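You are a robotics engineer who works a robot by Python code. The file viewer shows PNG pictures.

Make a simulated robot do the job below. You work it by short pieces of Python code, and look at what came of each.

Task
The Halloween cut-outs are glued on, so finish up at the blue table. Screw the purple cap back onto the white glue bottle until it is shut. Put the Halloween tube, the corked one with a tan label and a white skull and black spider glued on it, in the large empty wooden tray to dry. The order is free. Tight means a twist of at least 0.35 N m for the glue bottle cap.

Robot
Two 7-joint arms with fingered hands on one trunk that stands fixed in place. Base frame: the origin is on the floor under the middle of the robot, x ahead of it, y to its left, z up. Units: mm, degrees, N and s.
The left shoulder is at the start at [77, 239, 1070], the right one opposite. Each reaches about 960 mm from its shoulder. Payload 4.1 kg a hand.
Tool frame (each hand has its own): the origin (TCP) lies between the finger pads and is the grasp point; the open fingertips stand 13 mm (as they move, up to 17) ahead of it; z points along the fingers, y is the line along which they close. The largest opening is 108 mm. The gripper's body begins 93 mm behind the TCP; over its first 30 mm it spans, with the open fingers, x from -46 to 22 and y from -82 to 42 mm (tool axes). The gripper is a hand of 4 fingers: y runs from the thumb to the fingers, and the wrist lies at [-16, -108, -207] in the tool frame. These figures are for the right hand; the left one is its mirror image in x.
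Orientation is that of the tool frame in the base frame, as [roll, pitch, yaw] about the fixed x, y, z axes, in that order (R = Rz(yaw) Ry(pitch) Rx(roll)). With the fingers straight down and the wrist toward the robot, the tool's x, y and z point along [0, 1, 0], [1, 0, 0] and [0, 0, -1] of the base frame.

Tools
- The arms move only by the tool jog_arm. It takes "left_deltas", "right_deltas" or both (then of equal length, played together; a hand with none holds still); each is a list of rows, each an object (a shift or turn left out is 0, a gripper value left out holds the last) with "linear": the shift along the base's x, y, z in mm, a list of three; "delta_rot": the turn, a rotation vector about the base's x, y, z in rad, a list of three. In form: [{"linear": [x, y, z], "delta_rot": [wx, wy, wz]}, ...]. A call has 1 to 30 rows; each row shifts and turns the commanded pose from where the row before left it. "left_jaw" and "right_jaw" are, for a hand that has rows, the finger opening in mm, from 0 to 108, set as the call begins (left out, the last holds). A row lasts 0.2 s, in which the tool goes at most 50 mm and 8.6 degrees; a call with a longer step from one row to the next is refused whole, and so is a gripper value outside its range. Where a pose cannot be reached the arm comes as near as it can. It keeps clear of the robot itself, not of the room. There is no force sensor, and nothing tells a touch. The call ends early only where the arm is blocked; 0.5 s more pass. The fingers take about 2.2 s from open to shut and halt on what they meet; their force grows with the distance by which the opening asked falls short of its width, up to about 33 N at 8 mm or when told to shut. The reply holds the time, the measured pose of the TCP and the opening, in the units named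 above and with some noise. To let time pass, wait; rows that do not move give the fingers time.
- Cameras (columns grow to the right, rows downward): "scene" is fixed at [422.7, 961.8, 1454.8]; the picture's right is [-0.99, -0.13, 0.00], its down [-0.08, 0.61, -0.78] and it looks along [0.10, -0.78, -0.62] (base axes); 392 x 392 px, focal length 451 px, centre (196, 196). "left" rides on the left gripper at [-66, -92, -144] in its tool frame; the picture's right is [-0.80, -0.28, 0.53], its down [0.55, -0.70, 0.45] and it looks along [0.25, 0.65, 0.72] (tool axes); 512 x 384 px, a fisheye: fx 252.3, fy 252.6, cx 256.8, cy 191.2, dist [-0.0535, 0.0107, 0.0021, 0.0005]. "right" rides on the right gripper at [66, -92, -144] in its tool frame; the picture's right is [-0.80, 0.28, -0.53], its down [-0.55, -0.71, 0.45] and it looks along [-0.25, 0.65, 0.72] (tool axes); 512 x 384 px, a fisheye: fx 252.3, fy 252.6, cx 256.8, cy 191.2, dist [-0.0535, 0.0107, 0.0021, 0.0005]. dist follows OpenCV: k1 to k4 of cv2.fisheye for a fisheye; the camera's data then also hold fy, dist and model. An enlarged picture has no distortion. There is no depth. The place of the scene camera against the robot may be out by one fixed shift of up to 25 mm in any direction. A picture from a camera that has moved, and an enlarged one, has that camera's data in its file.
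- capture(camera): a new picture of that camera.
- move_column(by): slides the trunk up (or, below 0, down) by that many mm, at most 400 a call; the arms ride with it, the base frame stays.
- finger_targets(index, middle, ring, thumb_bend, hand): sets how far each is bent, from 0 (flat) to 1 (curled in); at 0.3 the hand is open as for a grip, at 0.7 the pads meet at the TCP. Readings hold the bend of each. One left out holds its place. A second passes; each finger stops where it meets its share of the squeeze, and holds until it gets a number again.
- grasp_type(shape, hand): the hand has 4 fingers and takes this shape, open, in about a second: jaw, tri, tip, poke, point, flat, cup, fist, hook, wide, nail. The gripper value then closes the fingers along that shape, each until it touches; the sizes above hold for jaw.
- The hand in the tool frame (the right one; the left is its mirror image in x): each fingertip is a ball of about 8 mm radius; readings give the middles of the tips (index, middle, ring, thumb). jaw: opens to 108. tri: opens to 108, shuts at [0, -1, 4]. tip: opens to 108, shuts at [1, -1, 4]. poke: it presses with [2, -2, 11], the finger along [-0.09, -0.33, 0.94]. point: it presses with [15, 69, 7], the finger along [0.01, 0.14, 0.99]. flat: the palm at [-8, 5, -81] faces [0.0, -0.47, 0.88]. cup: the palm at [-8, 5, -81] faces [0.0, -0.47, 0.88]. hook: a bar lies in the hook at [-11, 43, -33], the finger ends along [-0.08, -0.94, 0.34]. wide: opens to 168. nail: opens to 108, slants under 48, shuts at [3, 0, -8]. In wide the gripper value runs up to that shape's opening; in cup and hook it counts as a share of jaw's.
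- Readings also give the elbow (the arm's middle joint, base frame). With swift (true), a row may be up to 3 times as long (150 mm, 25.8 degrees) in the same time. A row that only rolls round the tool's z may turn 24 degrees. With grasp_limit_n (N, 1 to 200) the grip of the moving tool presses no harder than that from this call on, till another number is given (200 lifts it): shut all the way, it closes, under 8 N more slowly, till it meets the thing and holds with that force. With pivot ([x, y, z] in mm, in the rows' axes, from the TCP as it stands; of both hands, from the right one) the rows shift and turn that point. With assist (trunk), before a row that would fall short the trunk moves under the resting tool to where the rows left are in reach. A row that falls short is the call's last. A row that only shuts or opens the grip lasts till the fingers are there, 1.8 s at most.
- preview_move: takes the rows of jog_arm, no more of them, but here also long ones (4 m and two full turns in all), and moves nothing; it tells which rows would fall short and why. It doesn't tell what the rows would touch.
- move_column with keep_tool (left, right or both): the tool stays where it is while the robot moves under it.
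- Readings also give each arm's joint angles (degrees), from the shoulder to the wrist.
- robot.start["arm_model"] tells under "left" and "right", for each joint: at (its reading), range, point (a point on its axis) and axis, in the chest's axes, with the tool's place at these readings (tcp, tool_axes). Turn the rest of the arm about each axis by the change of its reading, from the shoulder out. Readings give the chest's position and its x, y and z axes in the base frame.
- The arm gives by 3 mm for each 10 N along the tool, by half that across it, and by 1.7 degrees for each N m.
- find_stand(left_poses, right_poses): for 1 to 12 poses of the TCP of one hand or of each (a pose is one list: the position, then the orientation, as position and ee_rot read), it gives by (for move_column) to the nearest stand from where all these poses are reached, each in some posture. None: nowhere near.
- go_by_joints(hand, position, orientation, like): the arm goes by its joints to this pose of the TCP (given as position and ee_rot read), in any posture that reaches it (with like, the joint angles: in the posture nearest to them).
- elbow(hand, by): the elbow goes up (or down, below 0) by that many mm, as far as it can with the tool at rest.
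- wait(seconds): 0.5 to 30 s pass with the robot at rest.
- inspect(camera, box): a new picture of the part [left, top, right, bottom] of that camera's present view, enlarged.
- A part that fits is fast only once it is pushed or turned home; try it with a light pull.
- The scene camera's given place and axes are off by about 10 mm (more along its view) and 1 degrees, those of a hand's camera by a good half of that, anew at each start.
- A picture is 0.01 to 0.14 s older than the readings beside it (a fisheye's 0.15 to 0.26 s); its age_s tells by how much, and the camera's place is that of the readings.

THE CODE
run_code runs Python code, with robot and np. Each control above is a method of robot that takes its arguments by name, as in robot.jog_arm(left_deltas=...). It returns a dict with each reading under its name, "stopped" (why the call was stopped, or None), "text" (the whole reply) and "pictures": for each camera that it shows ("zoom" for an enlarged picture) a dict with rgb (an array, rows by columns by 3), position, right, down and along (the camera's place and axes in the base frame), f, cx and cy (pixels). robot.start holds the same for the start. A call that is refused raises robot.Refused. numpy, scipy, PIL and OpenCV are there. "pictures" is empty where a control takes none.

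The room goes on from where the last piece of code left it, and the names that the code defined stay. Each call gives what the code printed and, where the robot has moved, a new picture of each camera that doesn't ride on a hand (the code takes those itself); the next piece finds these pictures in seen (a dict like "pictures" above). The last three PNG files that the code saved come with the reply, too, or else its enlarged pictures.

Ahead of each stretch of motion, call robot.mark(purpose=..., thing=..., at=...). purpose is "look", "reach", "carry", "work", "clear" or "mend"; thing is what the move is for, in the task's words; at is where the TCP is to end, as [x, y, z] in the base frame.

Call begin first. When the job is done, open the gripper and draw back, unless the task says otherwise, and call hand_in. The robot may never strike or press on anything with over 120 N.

Request:
begin()

```text
The code runs in /workdir/runs/start0.
clock: 0.0
left_position: [496.2, 467.8, 1099.8]
left_ee_rot: [-179.9, 0.1, 90.1]
left_grip_width: 107.5
left_shape: jaw
left_bend: [0.3, 0.3, 0.3, 0.3]
left_fingertips: [[-8.4, 60.9, 3.5], [9.4, 62.3, 4.0], [27.8, 61.8, -0.1], [8.2, -61.0, 1.8]]
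left_joint angles: [19.6, 93.0, 19.1, 123.3, 90.6, -90.6, 39.4]
left_elbow: [134.2, 613.3, 1110.9]
right_position: [601.8, -54.2, 1055.3]
right_ee_rot: [-179.9, 0.0, 90.0]
right_grip_width: 107.7
right_shape: jaw
right_bend: [0.3, 0.3, 0.3, 0.3]
right_fingertips: [[9.0, 60.3, 4.7], [-9.5, 62.1, 4.2], [-27.8, 62.2, 0.3], [-7.9, -60.9, 2.1]]
right_joint angles: [104.2, 52.7, -70.5, 99.5, -101.7, 85.9, -109.9]
right_elbow: [407.9, -394.9, 1239.9]
trunk travel left (down, up): [-575.0, 365.0]
chest position: [3.3, 1.8, 1068.3]
chest axes: [[1.0, 0.0004, -0.0035], [-0.0004, 1.0, -0.0015], [0.0035, 0.0015, 1.0]]
at 0 s; pictures: scene
```

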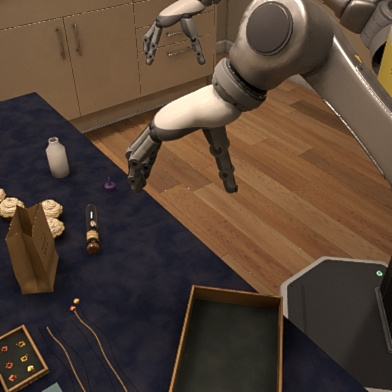

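```python
from PIL import Image
import json
print(robot.start.keys())
print(json.dumps(robot.start["arm_model"],default=str))
def sv(p,name,scale=1):
    im=Image.fromarray(np.asarray(p['rgb']).astype(np.uint8))
    if scale!=1: im=im.resize((int(im.width*scale),int(im.height*scale)),Image.LANCZOS)
    im.save(name)
def info(p): return {k:v for k,v in p.items() if k!='rgb'}
S0=robot.capture(camera="scene")['pictures']['scene']
L0=robot.capture(camera="left")['pictures']['left']
R0=robot.capture(camera="right")['pictures']['right']
for p in (S0,L0,R0): print(info(p))
sv(S0,'s0.png',2.5); sv(L0,'l0.png',2); sv(R0,'r0.png',2)
```

```text
dict_keys(['stopped', 'text', 'clock', 'left_position', 'left_ee_rot', 'left_grip_width', 'left_shape', 'left_bend', 'left_fingertips', 'left_joint angles', 'left_elbow', 'right_position', 'right_ee_rot', 'right_grip_width', 'right_shape', 'right_bend', 'right_fingertips', 'right_joint angles', 'right_elbow', 'trunk travel left (down, up)', 'chest position', 'chest axes', 'pictures', 'arm_model'])
{"left": {"at": [19.63, 93.05, 19.11, 123.32, 90.62, -90.64, 39.4], "range": [[-66.0, 170.0], [-23.0, 147.0], [-147.0, 147.0], [2.0, 144.0], [-164.0, 164.0], [-115.0, 115.0], [-172.0, 172.0]], "point": [[66.3, 164.1, 0.8], [73.6, 237.3, 2.1], [83.0, 351.5, 10.0], [129.6, 614.6, 47.7], [209.5, 571.9, 110.5], [378.8, 479.6, 242.6], [412.2, 479.7, 198.9]], "axis": [[0.001, -0.9549, -0.2969], [0.9408, -0.0997, 0.3241], [-0.0818, -0.9943, -0.0685], [0.6188, 0.0032, -0.7855], [-0.6079, 0.6353, -0.4763], [-0.5043, -0.7722, -0.3865], [-0.6065, -0.0019, 0.7951]], "slides": [false, false, false, false, false, false, false], "tcp": [488.2, 463.9, 36.3], "tool_axes": [[-0.0006, 1.0, 0.002], [1.0, 0.0005, 0.0059], [0.0059, 0.002, -1.0]]}, "right": {"at": [104.19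, 52.72, -70.45, 99.48, -101.65, 85.94, -109.88], "range": [[-66.0, 170.0], [-23.0, 147.0], [-147.0, 147.0], [2.0, 144.0], [-164.0, 164.0], [-115.0, 115.0], [-172.0, 172.0]], "point": [[66.3, -167.2, 0.3], [87.3, -232.8, 26.1], [177.8, -289.9, 68.0], [403.0, -395.7, 172.4], [462.8, -307.5, 200.9], [484.2, -74.8, 197.7], [517.6, -74.7, 154.0]], "axis": [[-0.001, -0.9558, 0.2941], [0.2484, -0.2851, -0.9257], [0.7877, -0.4968, 0.3644], [-0.4227, -0.0056, 0.9062], [0.3123, 0.9378, 0.1514], [-0.7478, 0.341, -0.5696], [0.6065, 0.0019, -0.7951]], "slides": [false, false, false, false, false, false, false], "tcp": [593.6, -58.1, -8.6], "tool_axes": [[-0.0003, 1.0, 0.0021], [1.0, 0.0003, 0.0059], [0.0059, 0.0021, -1.0]]}}
{'position': array([ 422.7,  961.8, 1454.8]), 'right': array([-0.9912, -0.1325,  0.    ]), 'down': array([-0.0822,  0.6148, -0.7844]), 'along': array([ 0.104 , -0.7775, -0.6202]), 'f': 450.9, 'cx': 196.0, 'cy': 196.0, 'age_s': 0.118}
{'position': array([ 404.8,  402.9, 1242.2]), 'right': array([-0.2843, -0.7984, -0.5309]), 'down': array([-0.7069,  0.5485, -0.4465]), 'along': array([ 0.6477,  0.2484, -0.7203]), 'f': 252.3, 'cx': 256.8, 'cy': 191.2, 'fy': 252.6, 'dist': array([-0.0535,  0.0107,  0.0021,  0.0005]), 'model': 'fisheye', 'age_s': 0.189}
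{'position': array([ 510. ,   10. , 1200.5]), 'right': array([ 0.2856, -0.7969,  0.5323]), 'down': array([-0.7055, -0.5507, -0.446 ]), 'along': array([ 0.6486, -0.2482, -0.7195]), 'f': 252.3, 'cx': 256.8, 'cy': 191.2, 'fy': 252.6, 'dist': array([-0.0535,  0.0107,  0.0021,  0.0005]), 'model': 'fisheye', 'age_s': 0.237}
at 0 s; pictures: s0.png, l0.png, r0.png
```

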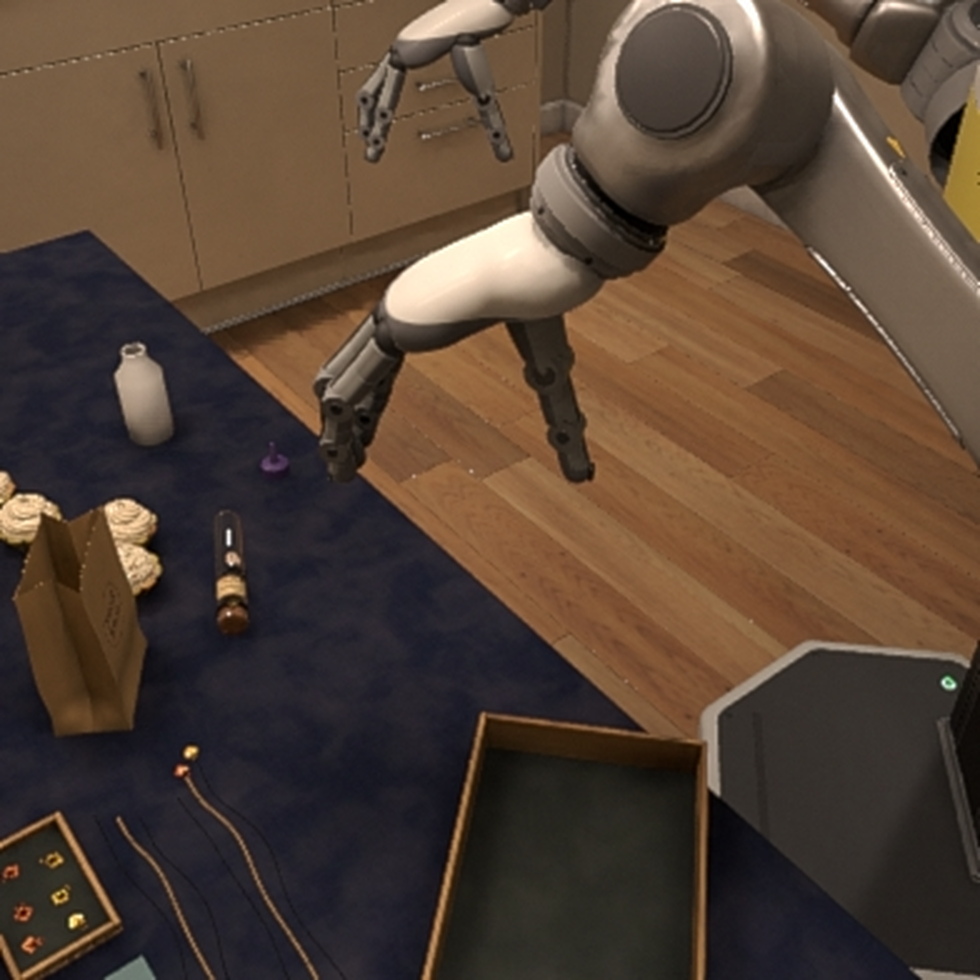

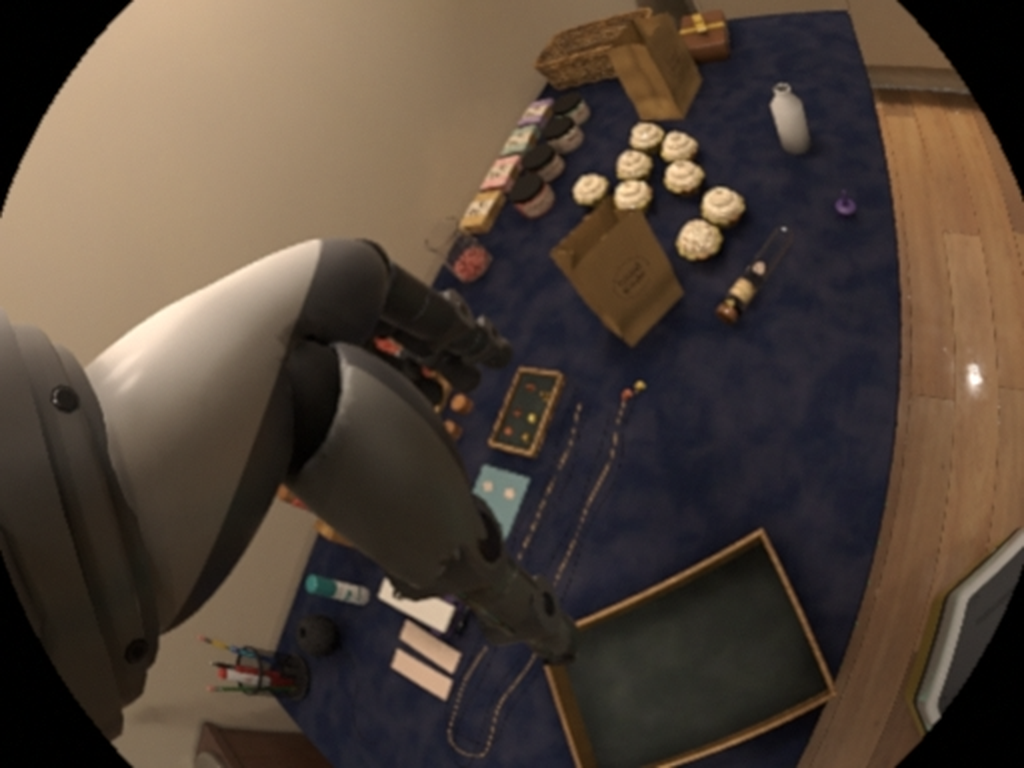

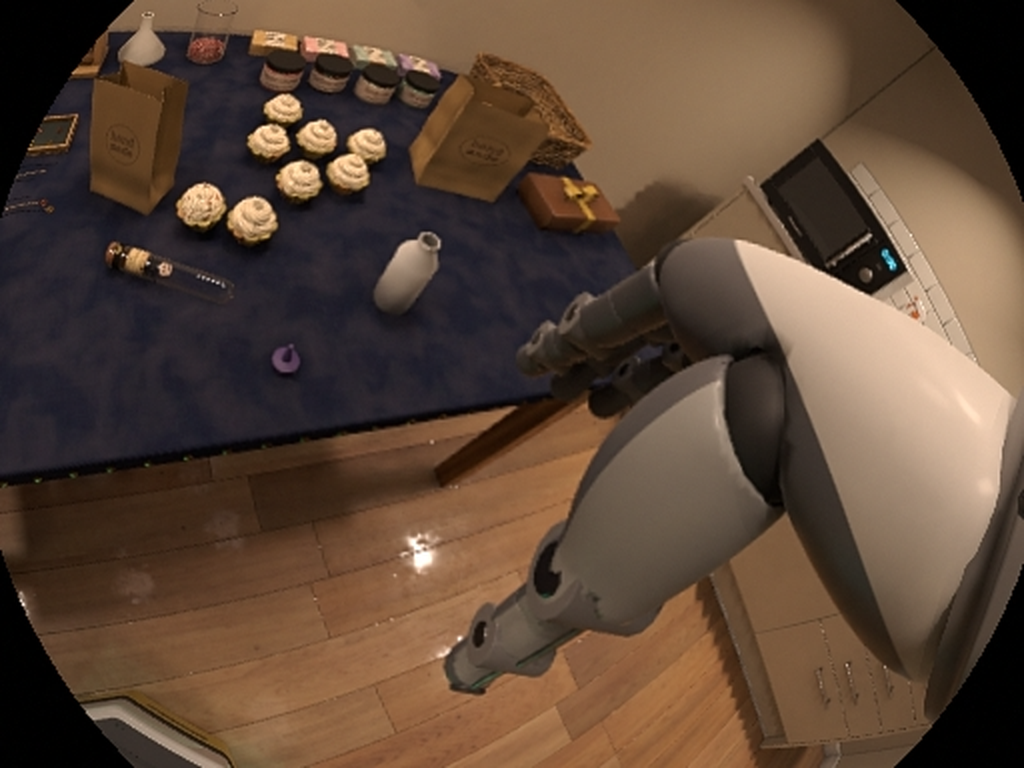

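```python
import cv2
from scipy.spatial.transform import Rotation as Rot
def zoom(cam,box,name=None):
    p=robot.inspect(camera=cam,box=box)['pictures']['zoom']
    if name: sv(p,name)
    return p
Zs=zoom("scene",[35,125,135,225],'zs.png'); print(info(Zs),Zs['rgb'].shape)
Zr=zoom("right",[120,100,240,200],'zr.png'); print(info(Zr),Zr['rgb'].shape)
Zl=zoom("left",[345,30,445,170],'zl.png'); print(info(Zl),Zl['rgb'].shape)
```

```text
{'position': array([ 422.7,  961.8, 1454.8]), 'right': array([-0.9912, -0.1325,  0.    ]), 'down': array([-0.0822,  0.6148, -0.7844]), 'along': array([ 0.104 , -0.7775, -0.6202]), 'f': 1767.4, 'cx': 631.1, 'cy': 278.3, 'age_s': 0.118} (392, 392, 3)
{'position': array([ 510. ,   10. , 1200.5]), 'right': array([ 0.2856, -0.7969,  0.5323]), 'down': array([-0.7055, -0.5507, -0.446 ]), 'along': array([ 0.6486, -0.2482, -0.7195]), 'f': 872.1, 'cx': 569.8, 'cy': 428.4, 'age_s': 0.237} (512, 512, 3)
{'position': array([ 404.8,  402.9, 1242.2]), 'right': array([-0.2843, -0.7984, -0.5309]), 'down': array([-0.7069,  0.5485, -0.4465]), 'along': array([ 0.6477,  0.2484, -0.7203]), 'f': 522.7, 'cx': -166.6, 'cy': 558.0, 'age_s': 0.189} (512, 512, 3)
at 0 s; pictures: zs.png, zr.png, zl.png
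```

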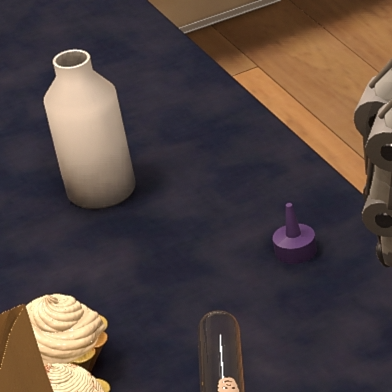

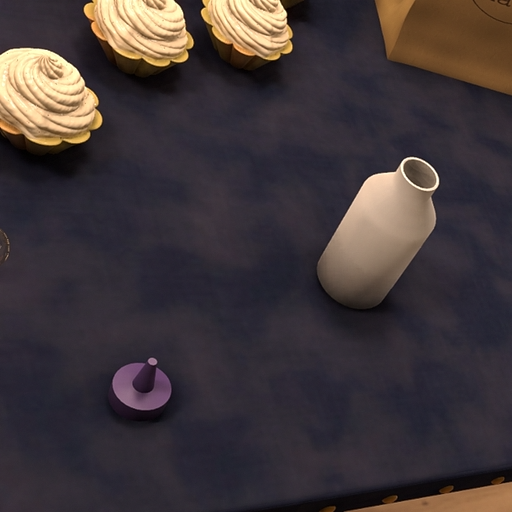

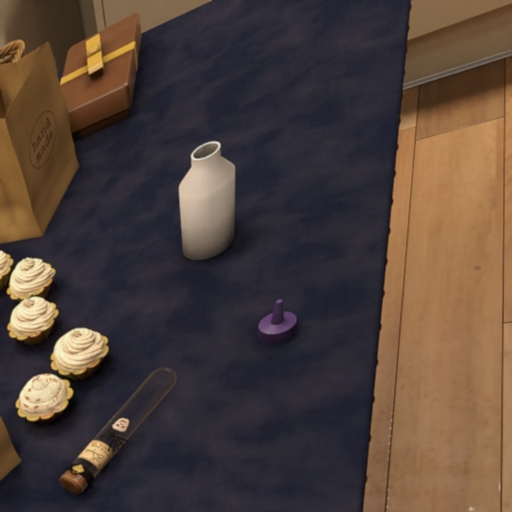

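```python
def ray(p,u,v):
    if p.get('model')=='fisheye':
        K=np.array([[p['f'],0,p['cx']],[0,p['fy'],p['cy']],[0,0,1]])
        xd=(u-p['cx'])/p['f']; yd=(v-p['cy'])/p['fy']; rd=np.hypot(xd,yd); th=rd; k=p['dist']
        for i in range(30):
            th=rd/(1+k[0]*th**2+k[1]*th**4+k[2]*th**6+k[3]*th**8)
        d=np.array([np.sin(th)*xd/max(rd,1e-9),np.sin(th)*yd/max(rd,1e-9),np.cos(th)])
    else:
        d=np.array([(u-p['cx'])/p['f'],(v-p['cy'])/p['f'],1.0])
    w=d[0]*np.array(p['right'])+d[1]*np.array(p['down'])+d[2]*np.array(p['along'])
    return np.array(p['position'],float),w/np.linalg.norm(w)
def proj(p,X):
    X=np.asarray(X,float)
    d=X-np.array(p['position']); x=d@np.array(p['right']); y=d@np.array(p['down']); z=d@np.array(p['along'])
    if p.get('model')=='fisheye':
        r=np.hypot(x,y); th=np.arctan2(r,z); k=p['dist']; rd=th*(1+k[0]*th**2+k[1]*th**4+k[2]*th**6+k[3]*th**8)
        return np.stack([p['cx']+p['f']*rd*x/r,p['cy']+p['fy']*rd*y/r],-1)
    return np.stack([p['cx']+p['f']*x/z,p['cy']+p['f']*y/z],-1)
def tri(obs):
    A=np.zeros((3,3));b=np.zeros(3);rs=[ray(*o) for o in obs]
    for o,d in rs:
        M=np.eye(3)-np.outer(d,d);A+=M;b+=M@o
    X=np.linalg.solve(A,b)
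    return X.round(1),[round(float(np.linalg.norm(np.cross(X-o,d))),1) for o,d in rs]
def onz(p,u,v,z):
    o,d=ray(p,u,v); return o+d*(z-o[2])/d[2]
print('mouth',tri([(Zs,72,59.5),(Zr,419.5,174),(Zl,206,150.5)]))
print('mouth',tri([(Zr,419.5,174),(Zl,206,150.5)]))
print('captip',tri([(Zs,289.5,204.5),(Zr,152.5,361.5),(Zl,279.5,301)]))
print('captip',tri([(Zr,152.5,361.5),(Zl,279.5,301)]))
print('captop',tri([(Zs,293.5,237),(Zr,142,386),(Zl,277.5,322.5)]))
print('captop',tri([(Zr,142,386),(Zl,277.5,322.5)]))
Zs2=zoom("scene",[60,195,125,260],'zs.png')
Zr2=zoom("right",[45,100,125,170],'zr.png')
Zl2=zoom("left",[345,105,410,170],'zl.png')
```

```text
mouth (array([909. ,  32. , 861.4]), [5.3, 2.9, 7.1])
mouth (array([896.6,  33.9, 872.5]), [0.7, 0.7])
captip (array([755.9,  82.8, 795.9]), [5.6, 3.5, 7.2])
captip (array([746.7,  83.3, 808.2]), [0.4, 0.4])
captop (array([756. ,  83. , 770.6]), [6.0, 3.9, 7.8])
captop (array([746. ,  83.6, 784.6]), [0.5, 0.5])
at 0 s; pictures: zs.png, zr.png, zl.png
```

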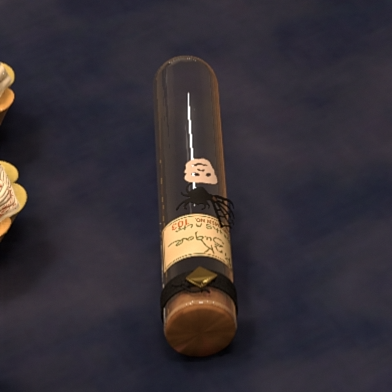

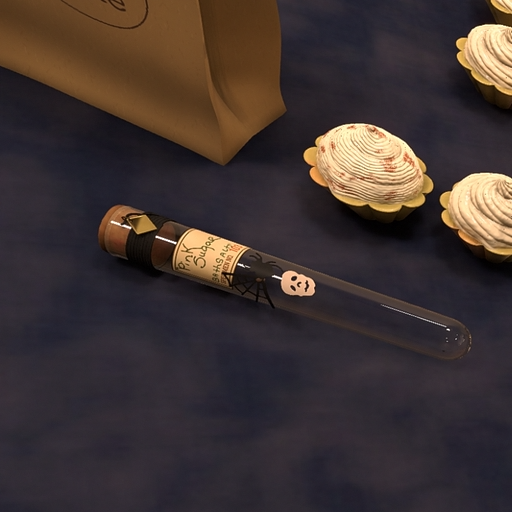

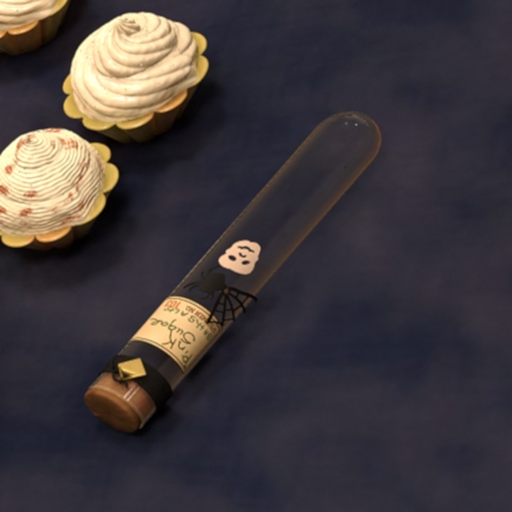

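```python
import time,pickle
def tiles(cam,step=98,size=None):
    out=[]
    if cam=='scene':
        for y in range(0,392,step):
            for x in range(0,392,step):
                out.append(zoom(cam,[x,y,min(392,x+step),min(392,y+step)]))
    else:
        for y in range(0,384,96):
            for x in range(16,496,96):
                try: out.append(zoom(cam,[x,y,x+96,y+96]))
                except Exception as e: print(x,y,e)
    return out
t=time.time()
TS0=tiles('scene'); TL0=tiles('left'); TR0=tiles('right')
print(time.time()-t,len(TS0),len(TL0),len(TR0))
def ortho(ts,z,xr,yr,res=1.0):
    # image: up = +x, left = +y
    xs=np.arange(xr[1],xr[0],-res); ys=np.arange(yr[1],yr[0],-res)
    X,Y=np.meshgrid(xs,ys,indexing='ij'); P=np.stack([X,Y,np.full_like(X,z)],-1)
    out=np.zeros(X.shape+(3,),np.uint8); best=np.full(X.shape,-1.0)
    for p in ts:
        uv=proj(p,P); h,w=p['rgb'].shape[:2]
        dep=(P-p['position'])@p['along']
        m=np.minimum(np.minimum(uv[...,0],w-uv[...,0]),np.minimum(uv[...,1],h-uv[...,1]))
        m[dep<=0]=-5
        ok=(m>best)&(m>0)
        if not ok.any(): continue
        im=cv2.remap(np.asarray(p['rgb']).astype(np.uint8),(uv[...,0]-0.5).astype(np.float32),(uv[...,1]-0.5).astype(np.float32),cv2.INTER_LINEAR,borderMode=cv2.BORDER_REPLICATE)
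        out[ok]=im[ok]; best[ok]=m[ok]
    return out
def grid(im,xr,yr,res=1.0,st=100):
    im=im.copy()
    for x in range(int(np.ceil(xr[0]/st))*st,xr[1],st):
        r=int((xr[1]-x)/res); cv2.line(im,(0,r),(im.shape[1],r),(0,160,0),1); cv2.putText(im,str(x),(2,r-2),0,0.45,(255,255,0),1)
    for y in range(int(np.ceil(yr[0]/st))*st,yr[1],st):
        c=int((yr[1]-y)/res); cv2.line(im,(c,0),(c,im.shape[0]),(0,160,0),1); cv2.putText(im,str(y),(c+2,12),0,0.45,(255,255,0),1)
    return im
xr=(150,1250);yr=(-350,900)
for n,ts in (('os',TS0),('ol',TL0),('or',TR0)):
    im=ortho(ts,768,xr,yr,1.2)
    im=(255*(im/255.)**0.7).astype(np.uint8)
    Image.fromarray(grid(im,xr,yr,1.2)).save(n+'.png')
```

```text
31.778846740722656 16 20 20
at 0 s; pictures: os.png, ol.png, or.png
```

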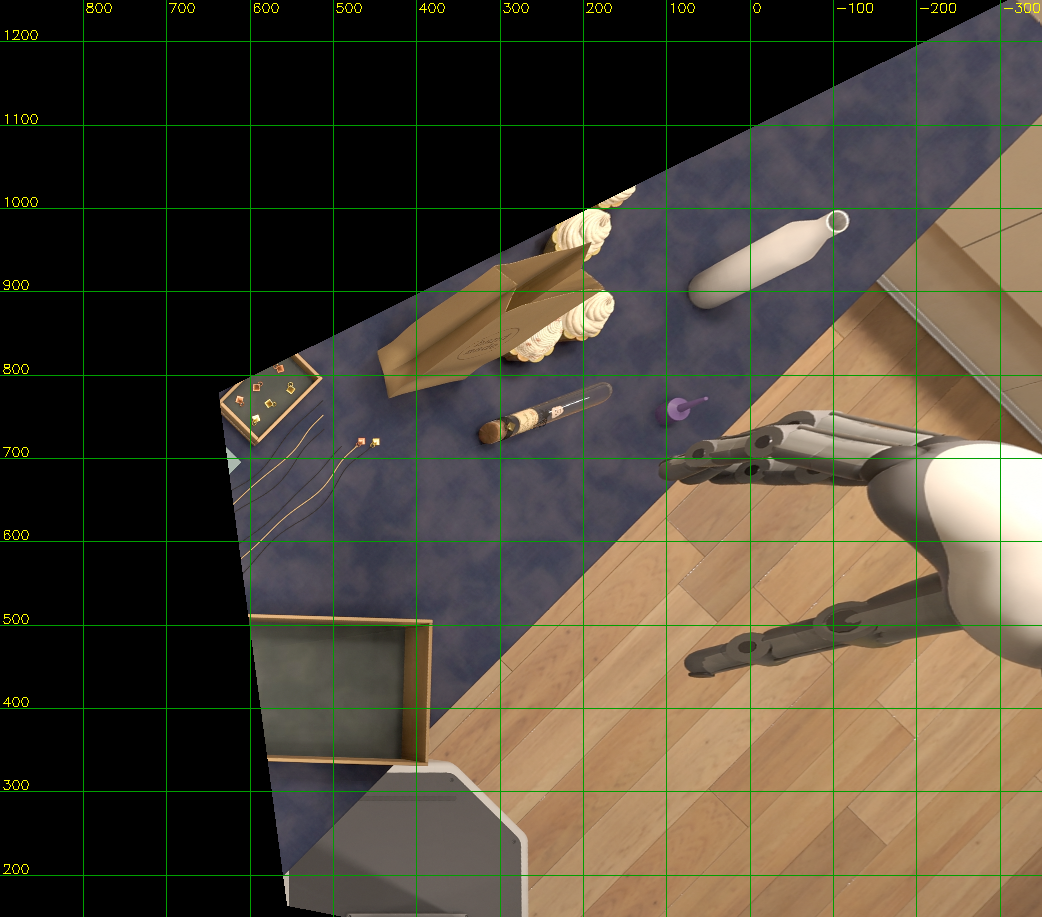

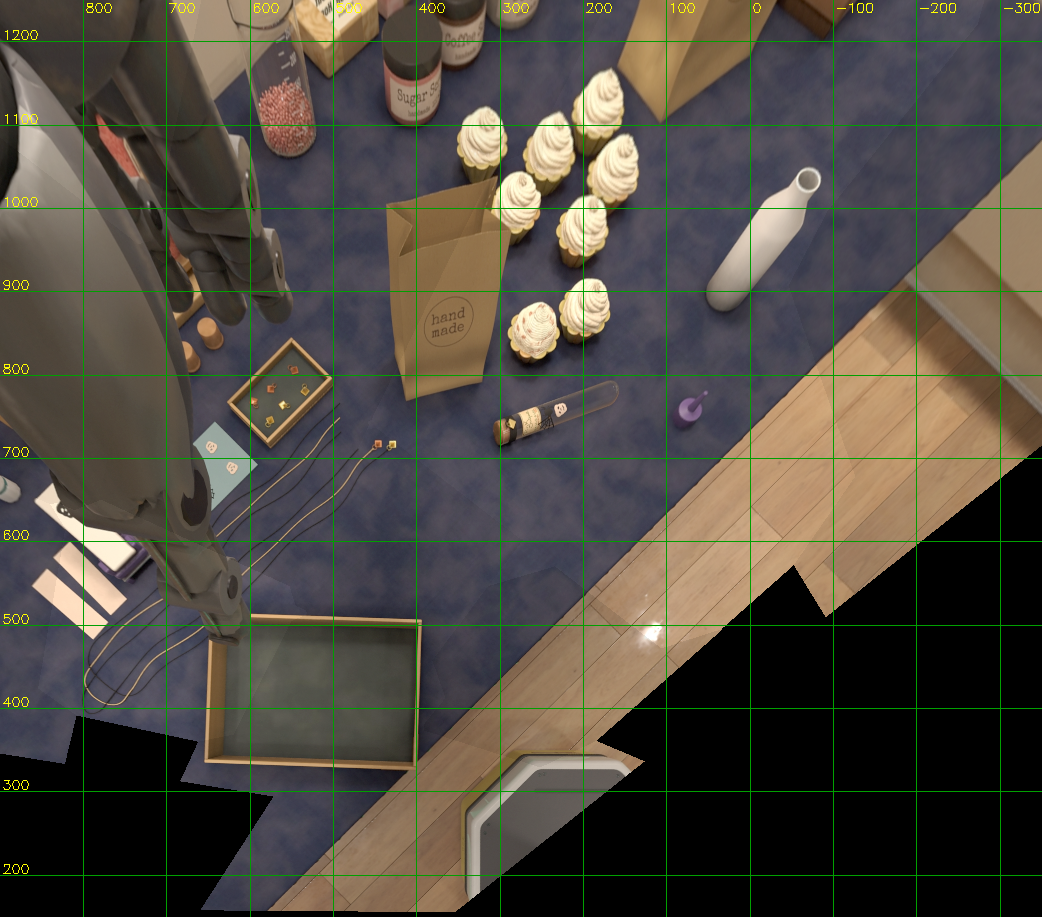

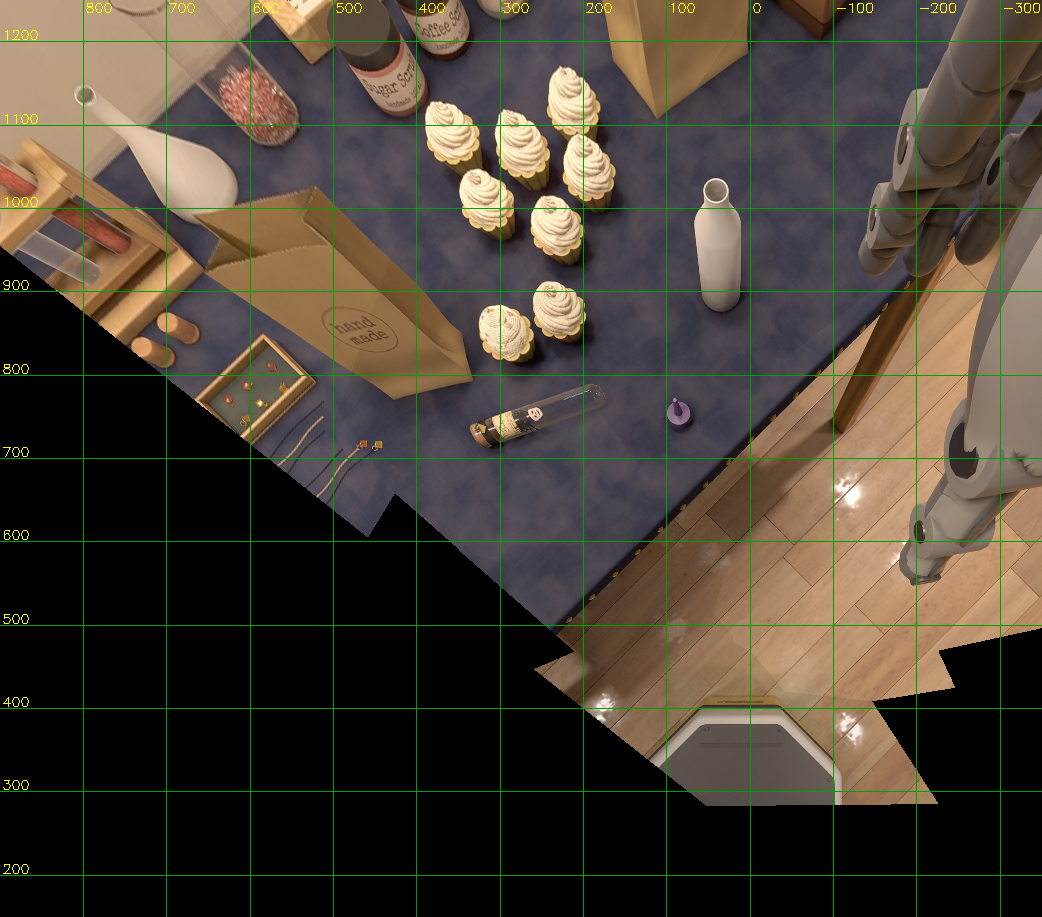

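```python
from scipy.optimize import least_squares
CAL={'scene':np.zeros(6),'left':np.zeros(6),'right':np.zeros(6)}
ZT=768.
VIEWS={}
def Rcam(p):
    M=np.stack([p['right'],p['down'],p['along']],1); U,_,Vt=np.linalg.svd(M); return U@Vt
def addview(name,cam,ts):
    # mean pose over tiles (readings are noisy)
    pos=np.mean([t['position'] for t in ts],0); M=np.mean([Rcam(t) for t in ts],0); U,_,Vt=np.linalg.svd(M)
    VIEWS[name]=dict(cam=cam,ts=ts,pos=pos,R=U@Vt,d=np.zeros(6))
    print(name,np.std([t['position'] for t in ts],0).round(2))
def vpose(name,cal=None,d=None):
    v=VIEWS[name]; c=(cal or CAL)[v['cam']]+(v['d'] if d is None else d)
    return v['pos']+v['R']@c[:3], v['R']@Rot.from_rotvec(np.radians(c[3:])).as_matrix()
def fix(p,name):
    pos,R=vpose(name); q=dict(p); q['position']=pos; q['right'],q['down'],q['along']=R.T; return q
def vt(name): return [fix(t,name) for t in VIEWS[name]['ts']]
addview('S0','scene',TS0);addview('L0','left',TL0);addview('R0','right',TR0)
def prep(im,kind):
    f=im.astype(np.float32); g=np.log(f.sum(2)+15)
    if kind=='table':
        m=(f[...,2]>0.85*f[...,0])&(f[...,2]>1.03*f[...,1])&(f.sum(2)>25)&(f.sum(2)<230)
    else:
        m=(f[...,0]>1.55*f[...,2])&(f.sum(2)>90)&(f.sum(2)<520)
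    m=cv2.morphologyEx(m.astype(np.uint8),cv2.MORPH_CLOSE,np.ones((3,3),np.uint8))
    m=cv2.erode(m,np.ones((5,5),np.uint8)).astype(np.float32)
    bl=lambda a,s: cv2.GaussianBlur(a*m,(0,0),s)/(cv2.GaussianBlur(m,(0,0),s)+1e-4)
    return ((bl(g,1.2)-bl(g,9))*m).astype(np.float32),m
TIES=[]
def match(a,b,kind,xr,yr,res=1.0,hw=24,sr=22,st=24,thr=0.7):
    z=ZT if kind=='table' else 0.
    A,ma=prep(ortho(vt(a),z,xr,yr,res),kind); B,mb=prep(ortho(vt(b),z,xr,yr,res),kind)
    pa,Ra=vpose(a); pb,Rb=vpose(b); out=[]; sh=[]
    for i in range(hw+sr,A.shape[0]-hw-sr,st):
        for j in range(hw+sr,A.shape[1]-hw-sr,st):
            if ma[i-hw:i+hw+1,j-hw:j+hw+1].mean()<0.97 or mb[i-hw:i+hw+1,j-hw:j+hw+1].mean()<0.8: continue
            c=cv2.matchTemplate(B[i-hw-sr:i+hw+sr+1,j-hw-sr:j+hw+sr+1],A[i-hw:i+hw+1,j-hw:j+hw+1],cv2.TM_CCOEFF_NORMED)
            _,mx,_,(u,v)=cv2.minMaxLoc(c)
            if mx<thr or u in(0,2*sr) or v in(0,2*sr): continue
            H=-np.array([[c[v+1,u]-2*mx+c[v-1,u],(c[v+1,u+1]-c[v+1,u-1]-c[v-1,u+1]+c[v-1,u-1])/4],[0,c[v,u+1]-2*mx+c[v,u-1]]]);H[1,0]=H[0,1]
            if np.linalg.eigvalsh(H)[0]<0.004: continue
            dv,du=np.linalg.solve(H,[(c[v+1,u]-c[v-1,u])/2,(c[v,u+1]-c[v,u-1])/2])
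            Pa=np.array([xr[1]-i*res,yr[1]-j*res,z]); Pb=Pa-np.array([(v+dv-sr)*res,(u+du-sr)*res,0])
            out.append((a,b,kind,Ra.T@(Pa-pa),Rb.T@(Pb-pb))); sh.append(Pb-Pa)
    print(a,b,kind,len(out),np.round(np.median(sh,0),2) if sh else None,np.round(np.std(sh,0),2) if sh else None)
    return out
PTS=[]  # lists of (view, cam-frame direction) of one 3D point
def cdir(p,u,v):
    return np.array([(u-p['cx'])/p['f'],(v-p['cy'])/p['f'],1.0])
def bundle(ties,verbose=True):
    global ZT
    names=list(VIEWS); cams=['scene','left','right']
    groups={}
    for a,b,k,da,db in ties: groups.setdefault((a,b,k),[]).append((da,db))
    groups={k:(np.array([x[0] for x in v]),np.array([x[1] for x in v])) for k,v in groups.items()}
    hv=[n for n in names if VIEWS[n]['cam']!='scene']
    def unpack(x):
        cal={c:x[6*i:6*i+6] for i,c in enumerate(cams)}; d={n:np.zeros(6) for n in names}
        for i,n in enumerate(hv): d[n]=x[19+6*i:25+6*i]
        return cal,x[18],d
    def res(x,split=False):
        cal,zt,d=unpack(x); P={n:vpose(n,cal,d[n]) for n in names}; r=[]; rep={}
        for (a,b,k),(da,db) in groups.items():
            z=zt if k=='table' else 0
            def hit(n,dd):
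                w=dd@P[n][1].T; return P[n][0]+w*((z-P[n][0][2])/w[:,2])[:,None]
            e=(hit(a,da)-hit(b,db))[:,:2]; s=0.5 if k=='table' else 1.5
            rep[(a,b,k)]=np.median(np.linalg.norm(e,axis=1)).round(2)
            e=e/s; n=np.linalg.norm(e,axis=1,keepdims=True); e=e*np.sqrt(np.log1p(n**2/4)*4)/(n+1e-9)
            r.append(e.ravel())
        for obs in PTS:
            A=np.zeros((3,3));b_=np.zeros(3);rs=[]
            for n,dd in obs:
                w=P[n][1]@dd; w=w/np.linalg.norm(w); M=np.eye(3)-np.outer(w,w); A+=M;b_+=M@P[n][0]; rs.append((M,P[n][0]))
            X=np.linalg.solve(A,b_)
            for M,o in rs: r.append(M@(X-o)/0.4)
        r.append(cal['scene']/np.array([14,14,16,.7,.7,.7]))
        for c in('left','right'): r.append(cal[c]/np.array([3.5,3.5,5,.4,.4,.4]))
        for n in hv: r.append(d[n]/np.array([.4,.4,.4,.08,.08,.08]))
        r+=EXTRA(P)
        return rep if split else np.concatenate(r)
    x0=np.concatenate([CAL[c] for c in cams]+[[ZT]]+[VIEWS[n]['d'] for n in hv])
    s=least_squares(res,x0)
    cal,ZT,d=unpack(s.x); CAL.update(cal)
    for n in hv: VIEWS[n]['d']=d[n]
    sd=np.sqrt(np.diag(np.linalg.inv(s.jac.T@s.jac)))
    if verbose:
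        for i,c in enumerate(cams): print(c,CAL[c].round(2),'sd',sd[6*i:6*i+6].round(2))
        print('ZT',round(ZT,1),sd[18].round(1)); print(res(s.x,True))
        for n in hv: print(n,d[n].round(2))
EXTRA=lambda P: []
PTS=[[('S0',cdir(Zs,72,59.5)),('R0',cdir(Zr,419.5,174)),('L0',cdir(Zl,206,150.5))],
     [('S0',cdir(Zs,289.5,204.5)),('R0',cdir(Zr,152.5,361.5)),('L0',cdir(Zl,279.5,301))]]
for it in range(2):
    T=[]
    for a,b in (('S0','L0'),('S0','R0'),('L0','R0')):
        T+=match(a,b,'table',(300,1300),(-300,800),1.0,sr=26 if it==0 else 8)
        T+=match(a,b,'floor',(300,1500),(-900,300),2.0,sr=24 if it==0 else 10,thr=0.6)
    bundle(T)
TIES=T
```

```text
S0 [0. 0. 0.]
L0 [0. 0. 0.]
R0 [0. 0. 0.]
S0 L0 table 215 [ -3.28 -20.44   0.  ] [0.49 1.79 0.  ]
S0 L0 floor 0 None None
S0 R0 table 127 [ -4.98 -15.93   0.  ] [2.16 5.45 0.  ]
S0 R0 floor 22 [-18.11   7.66   0.  ] [0.87 0.84 0.  ]
L0 R0 table 210 [-0.97  4.08  0.  ] [4.36 4.67 0.  ]
L0 R0 floor 62 [-11.82  22.41   0.  ] [7.95 8.12 0.  ]
scene [  4.92 -10.9   -2.5   -0.14   0.12   0.27] sd [4.21 2.24 4.03 0.02 0.19 0.15]
left [-0.71  0.7  -3.96  0.   -0.26  0.17] sd [2.7  2.45 3.24 0.15 0.13 0.19]
right [-2.1   1.03  9.88 -0.02  0.69 -0.31] sd [2.73 2.55 3.02 0.15 0.13 0.19]
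ZT 760.6 1.8
{('S0', 'L0', 'table'): np.float64(0.19), ('S0', 'R0', 'table'): np.float64(0.23), ('S0', 'R0', 'floor'): np.float64(0.4), ('L0', 'R0', 'table'): np.float64(0.27), ('L0', 'R0', 'floor'): np.float64(0.68)}
L0 [-0.01  0.01 -0.03  0.   -0.01  0.01]
R0 [-0.03  0.01  0.06 -0.    0.03 -0.01]
S0 L0 table 237 [-0.   -0.01  0.  ] [0.41 0.42 0.  ]
S0 L0 floor 0 None None
S0 R0 table 136 [-0.02 -0.04  0.  ] [0.22 0.29 0.  ]
S0 R0 floor 31 [-0.03 -0.08  0.  ] [0.28 0.23 0.  ]
L0 R0 table 232 [-0.07 -0.03  0.  ] [0.35 0.28 0.  ]
L0 R0 floor 76 [-0.14  0.11  0.  ] [1.94 1.88 0.  ]
scene [  4.95 -10.86  -2.57  -0.14   0.11   0.28] sd [4.21 2.23 4.03 0.02 0.19 0.15]
left [-0.74  0.71 -4.03  0.01 -0.26  0.17] sd [2.7  2.45 3.24 0.15 0.13 0.19]
right [-2.06  1.03  9.92 -0.01  0.7  -0.3 ] sd [2.73 2.55 3.02 0.15 0.13 0.19]
ZT 760.6 1.8
{('S0', 'L0', 'table'): np.float64(0.17), ('S0', 'R0', 'table'): np.float64(0.17), ('S0', 'R0', 'floor'): np.float64(0.28), ('L0', 'R0', 'table'): np.float64(0.23), ('L0', 'R0', 'floor'): np.float64(0.3)}
L0 [-0.01  0.01 -0.03  0.   -0.01  0.01]
R0 [-0.03  0.01  0.06 -0.    0.03 -0.01]
at 0 s; pictures: none, as the robot has not moved
```

```python
zs,zr,zl=fix(Zs,'S0'),fix(Zr,'R0'),fix(Zl,'L0')
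zs2,zr2,zl2=fix(Zs2,'S0'),fix(Zr2,'R0'),fix(Zl2,'L0')
print('mouth',tri([(zs,72,59.5),(zr,419.5,174),(zl,206,150.5)]))
print('captip',tri([(zs,289.5,204.5),(zr,152.5,361.5),(zl,279.5,301)]))
print('captop',tri([(zs,293.5,237),(zr,142,386),(zl,277.5,322.5)]))
print('skull',tri([(zs2,201,171),(zr2,298,284),(zl2,240,257)]))
print('gem',tri([(zs2,202,276),(zr2,143,224),(zl2,131,370)]))
print('cork',tri([(zs2,200,330),(zl2,112,408)]))
print('round end',tri([(zs2,187,78),(zr2,449,338),(zl2,350,140)]))
def circ(c,r,ax=(0,0,1),n=60):
    ax=np.array(ax,float);ax/=np.linalg.norm(ax); a=np.cross(ax,[1,0,0] if abs(ax[0])<.9 else [0,1,0]);a/=np.linalg.norm(a);b=np.cross(ax,a)
    t=np.linspace(0,2*np.pi,n); return np.array(c)+r*(np.outer(np.cos(t),a)+np.outer(np.sin(t),b))
def over(p,curves,scale=2,gam=0.75):
    im=cv2.resize((255*(np.asarray(p['rgb'])/255.)**gam).astype(np.uint8),None,fx=scale,fy=scale,interpolation=cv2.INTER_CUBIC)
    for c in curves:
        uv=proj(p,np.atleast_2d(c))*scale-0.5
        if len(uv)==1: cv2.circle(im,tuple(np.round(uv[0]).astype(int)),3,(255,0,0),-1)
        else: cv2.polylines(im,[np.round(uv*16).astype(np.int32)],False,(0,255,0),1,cv2.LINE_AA,4)
    return im
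def side(ims,name):
    h=max(i.shape[0] for i in ims); Image.fromarray(np.concatenate([np.pad(i,((0,h-i.shape[0]),(0,0),(0,0))) for i in ims],1)).save(name)
def zat(cam,view,X,mm):
    # enlarged picture round a 3D point
    p=fix(robot.capture(camera=cam)['pictures'][cam],view) if view else None
    uv=proj(p,X); h=max(mm/2*p['f']/np.linalg.norm(np.array(X)-p['position']),6)
    return fix(zoom(cam,[int(uv[0]-h),int(uv[1]-h),int(uv[0]-h)+int(2*h),int(uv[1]-h)+int(2*h)]),view)
Bs=zat('scene','S0',[903,32,815],150); Br=zat('right','R0',[903,32,815],130)
Cs=zat('scene','S0',[750,80,778],70); Cr=zat('right','R0',[750,80,778],70)
side([over(Bs,[]),over(Br,[],1.53125)],'a.png'); side([over(Cs,[]),over(Cr,[],1.53125)],'b.png')
```

```text
mouth (array([904.7,  27.8, 865.6]), [0.3, 0.0, 0.3])
captip (array([754.5,  76.7, 798.4]), [0.1, 0.1, 0.1])
captop (array([754.8,  76.9, 772.7]), [0.3, 0.2, 0.4])
skull (array([746.6, 235.8, 785.2]), [0.2, 0.2, 0.3])
gem (array([727.9, 293.2, 788.4]), [0.4, 0.4, 0.4])
cork (array([727. , 305.4, 774.3]), [0.5, 0.5])
round end (array([772.9, 173.6, 775.8]), [0.4, 0.4, 0.8])
at 0 s; pictures: a.png, b.png
```

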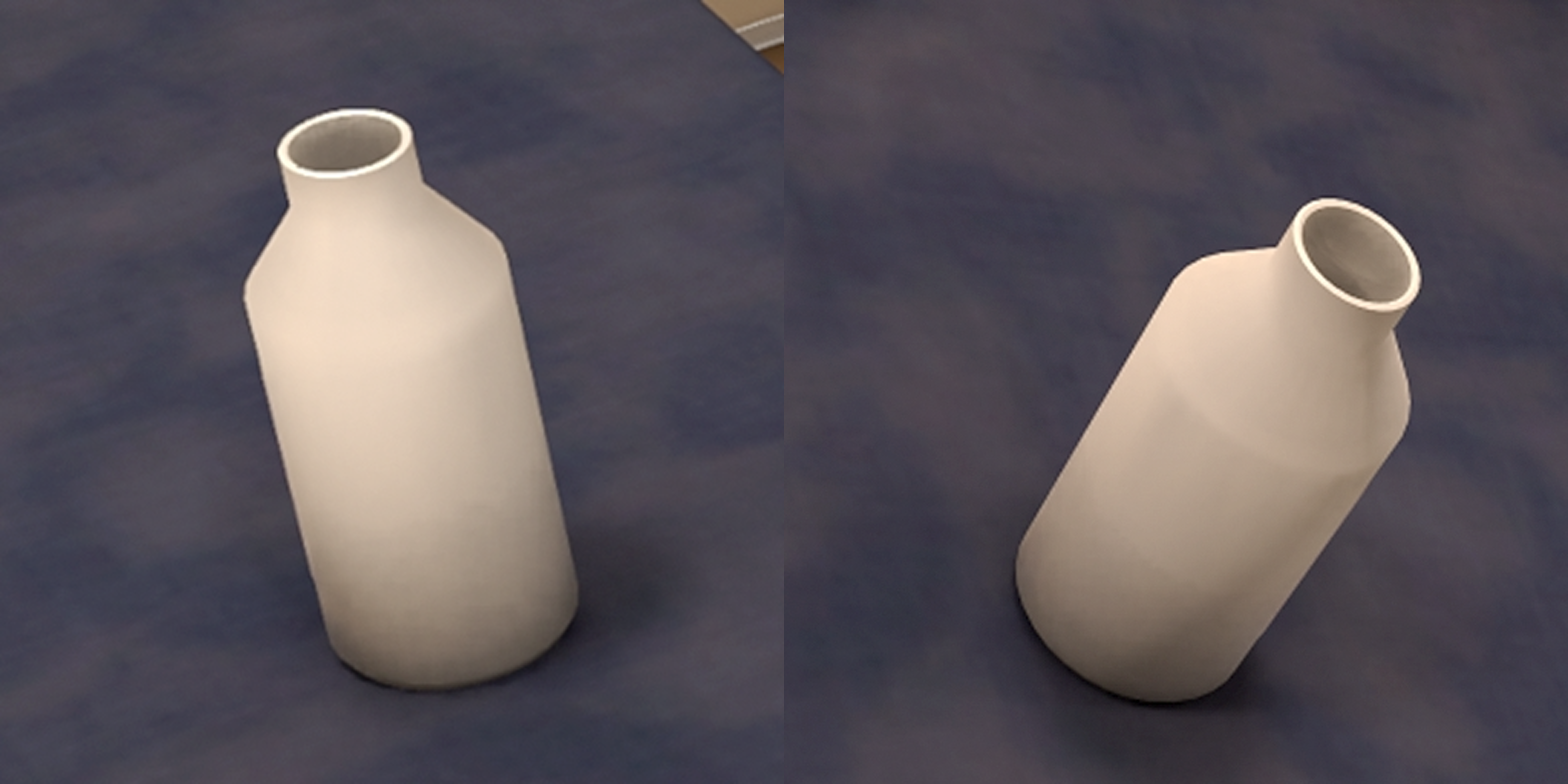

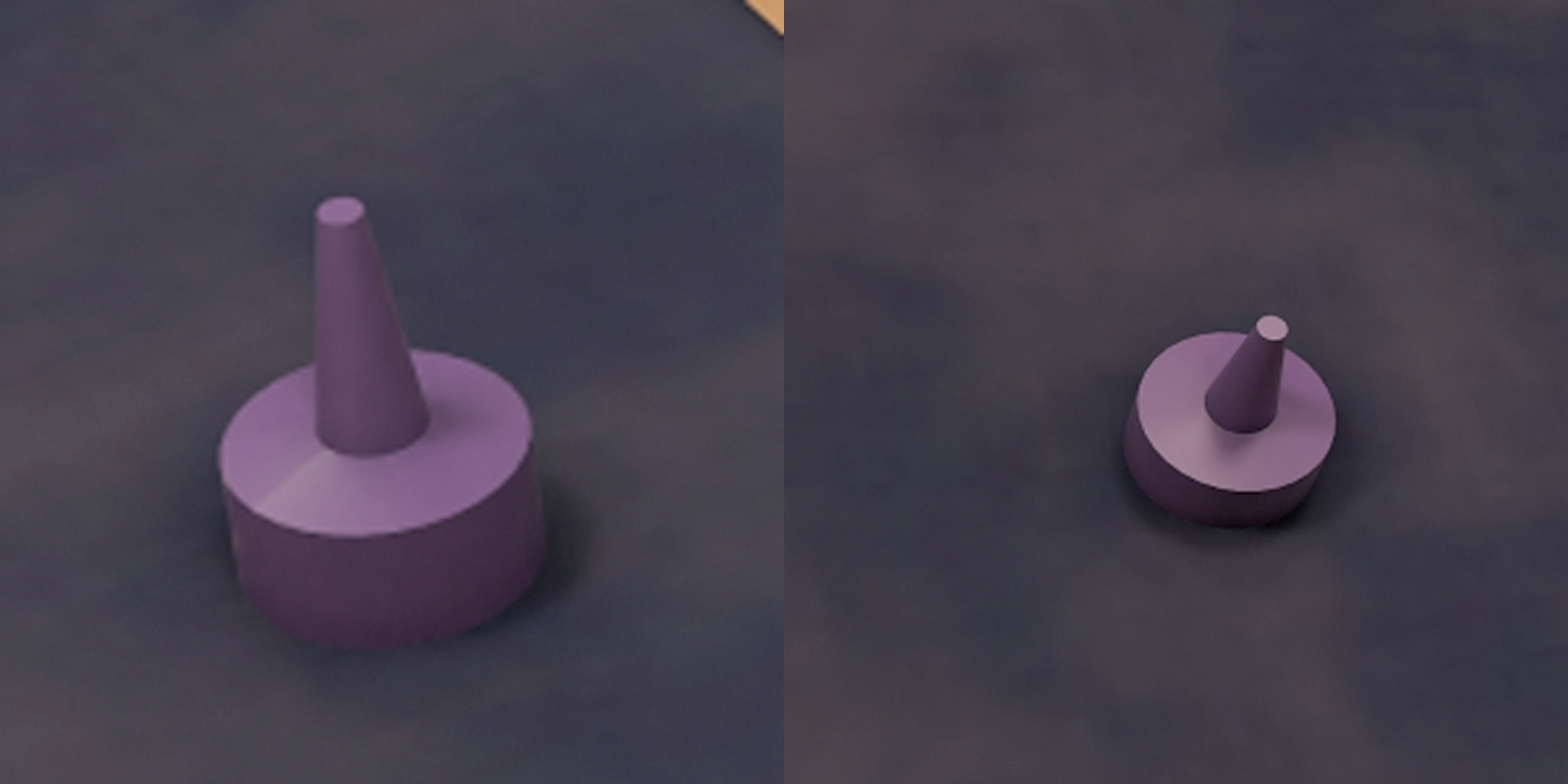

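```python
m,_=tri([(Bs,345/2,143/2),(Br,(1357-784)/1.53125,255/1.53125)]);print('mouth',m,_)
ct,_=tri([(Cs,340.5/2,211/2),(Cr,(1272-784)/1.53125,329/1.53125)]);print('tip',ct,_)
cc,_=tri([(Cs,376/2,442/2),(Cr,(1236-784)/1.53125,412/1.53125)]);print('top',cc,_)
B=m.copy(); C=cc.copy()
bm=[circ(B,11.2),circ(B-[0,0,11],11.2),circ(B-[0,0,30],22.5),circ([B[0],B[1],ZT],22.5)]
cm=[circ(C,13.2),circ([C[0],C[1],ZT],13.2),circ(ct,2),circ(C+[0,0,2],4.7)]
side([over(Bs,bm),over(Br,bm,1.53125)],'a.png'); side([over(Cs,cm),over(Cr,cm,1.53125)],'b.png')
xr=(250,1000);yr=(-50,750)
ims=[]
for n in ('S0','L0'):
    im=ortho(vt(n),ZT+40,xr,yr,1.0); im=(255*(im/255.)**0.7).astype(np.uint8); ims.append(grid(im,xr,yr,1.0))
side(ims,'c.png')
```

```text
mouth [905.1  27.5 865.5] [0.1, 0.1]
tip [754.7  76.7 798. ] [0.1, 0.1]
top [754.5  76.9 773.1] [0.1, 0.1]
at 0 s; pictures: a.png, b.png, c.png
```

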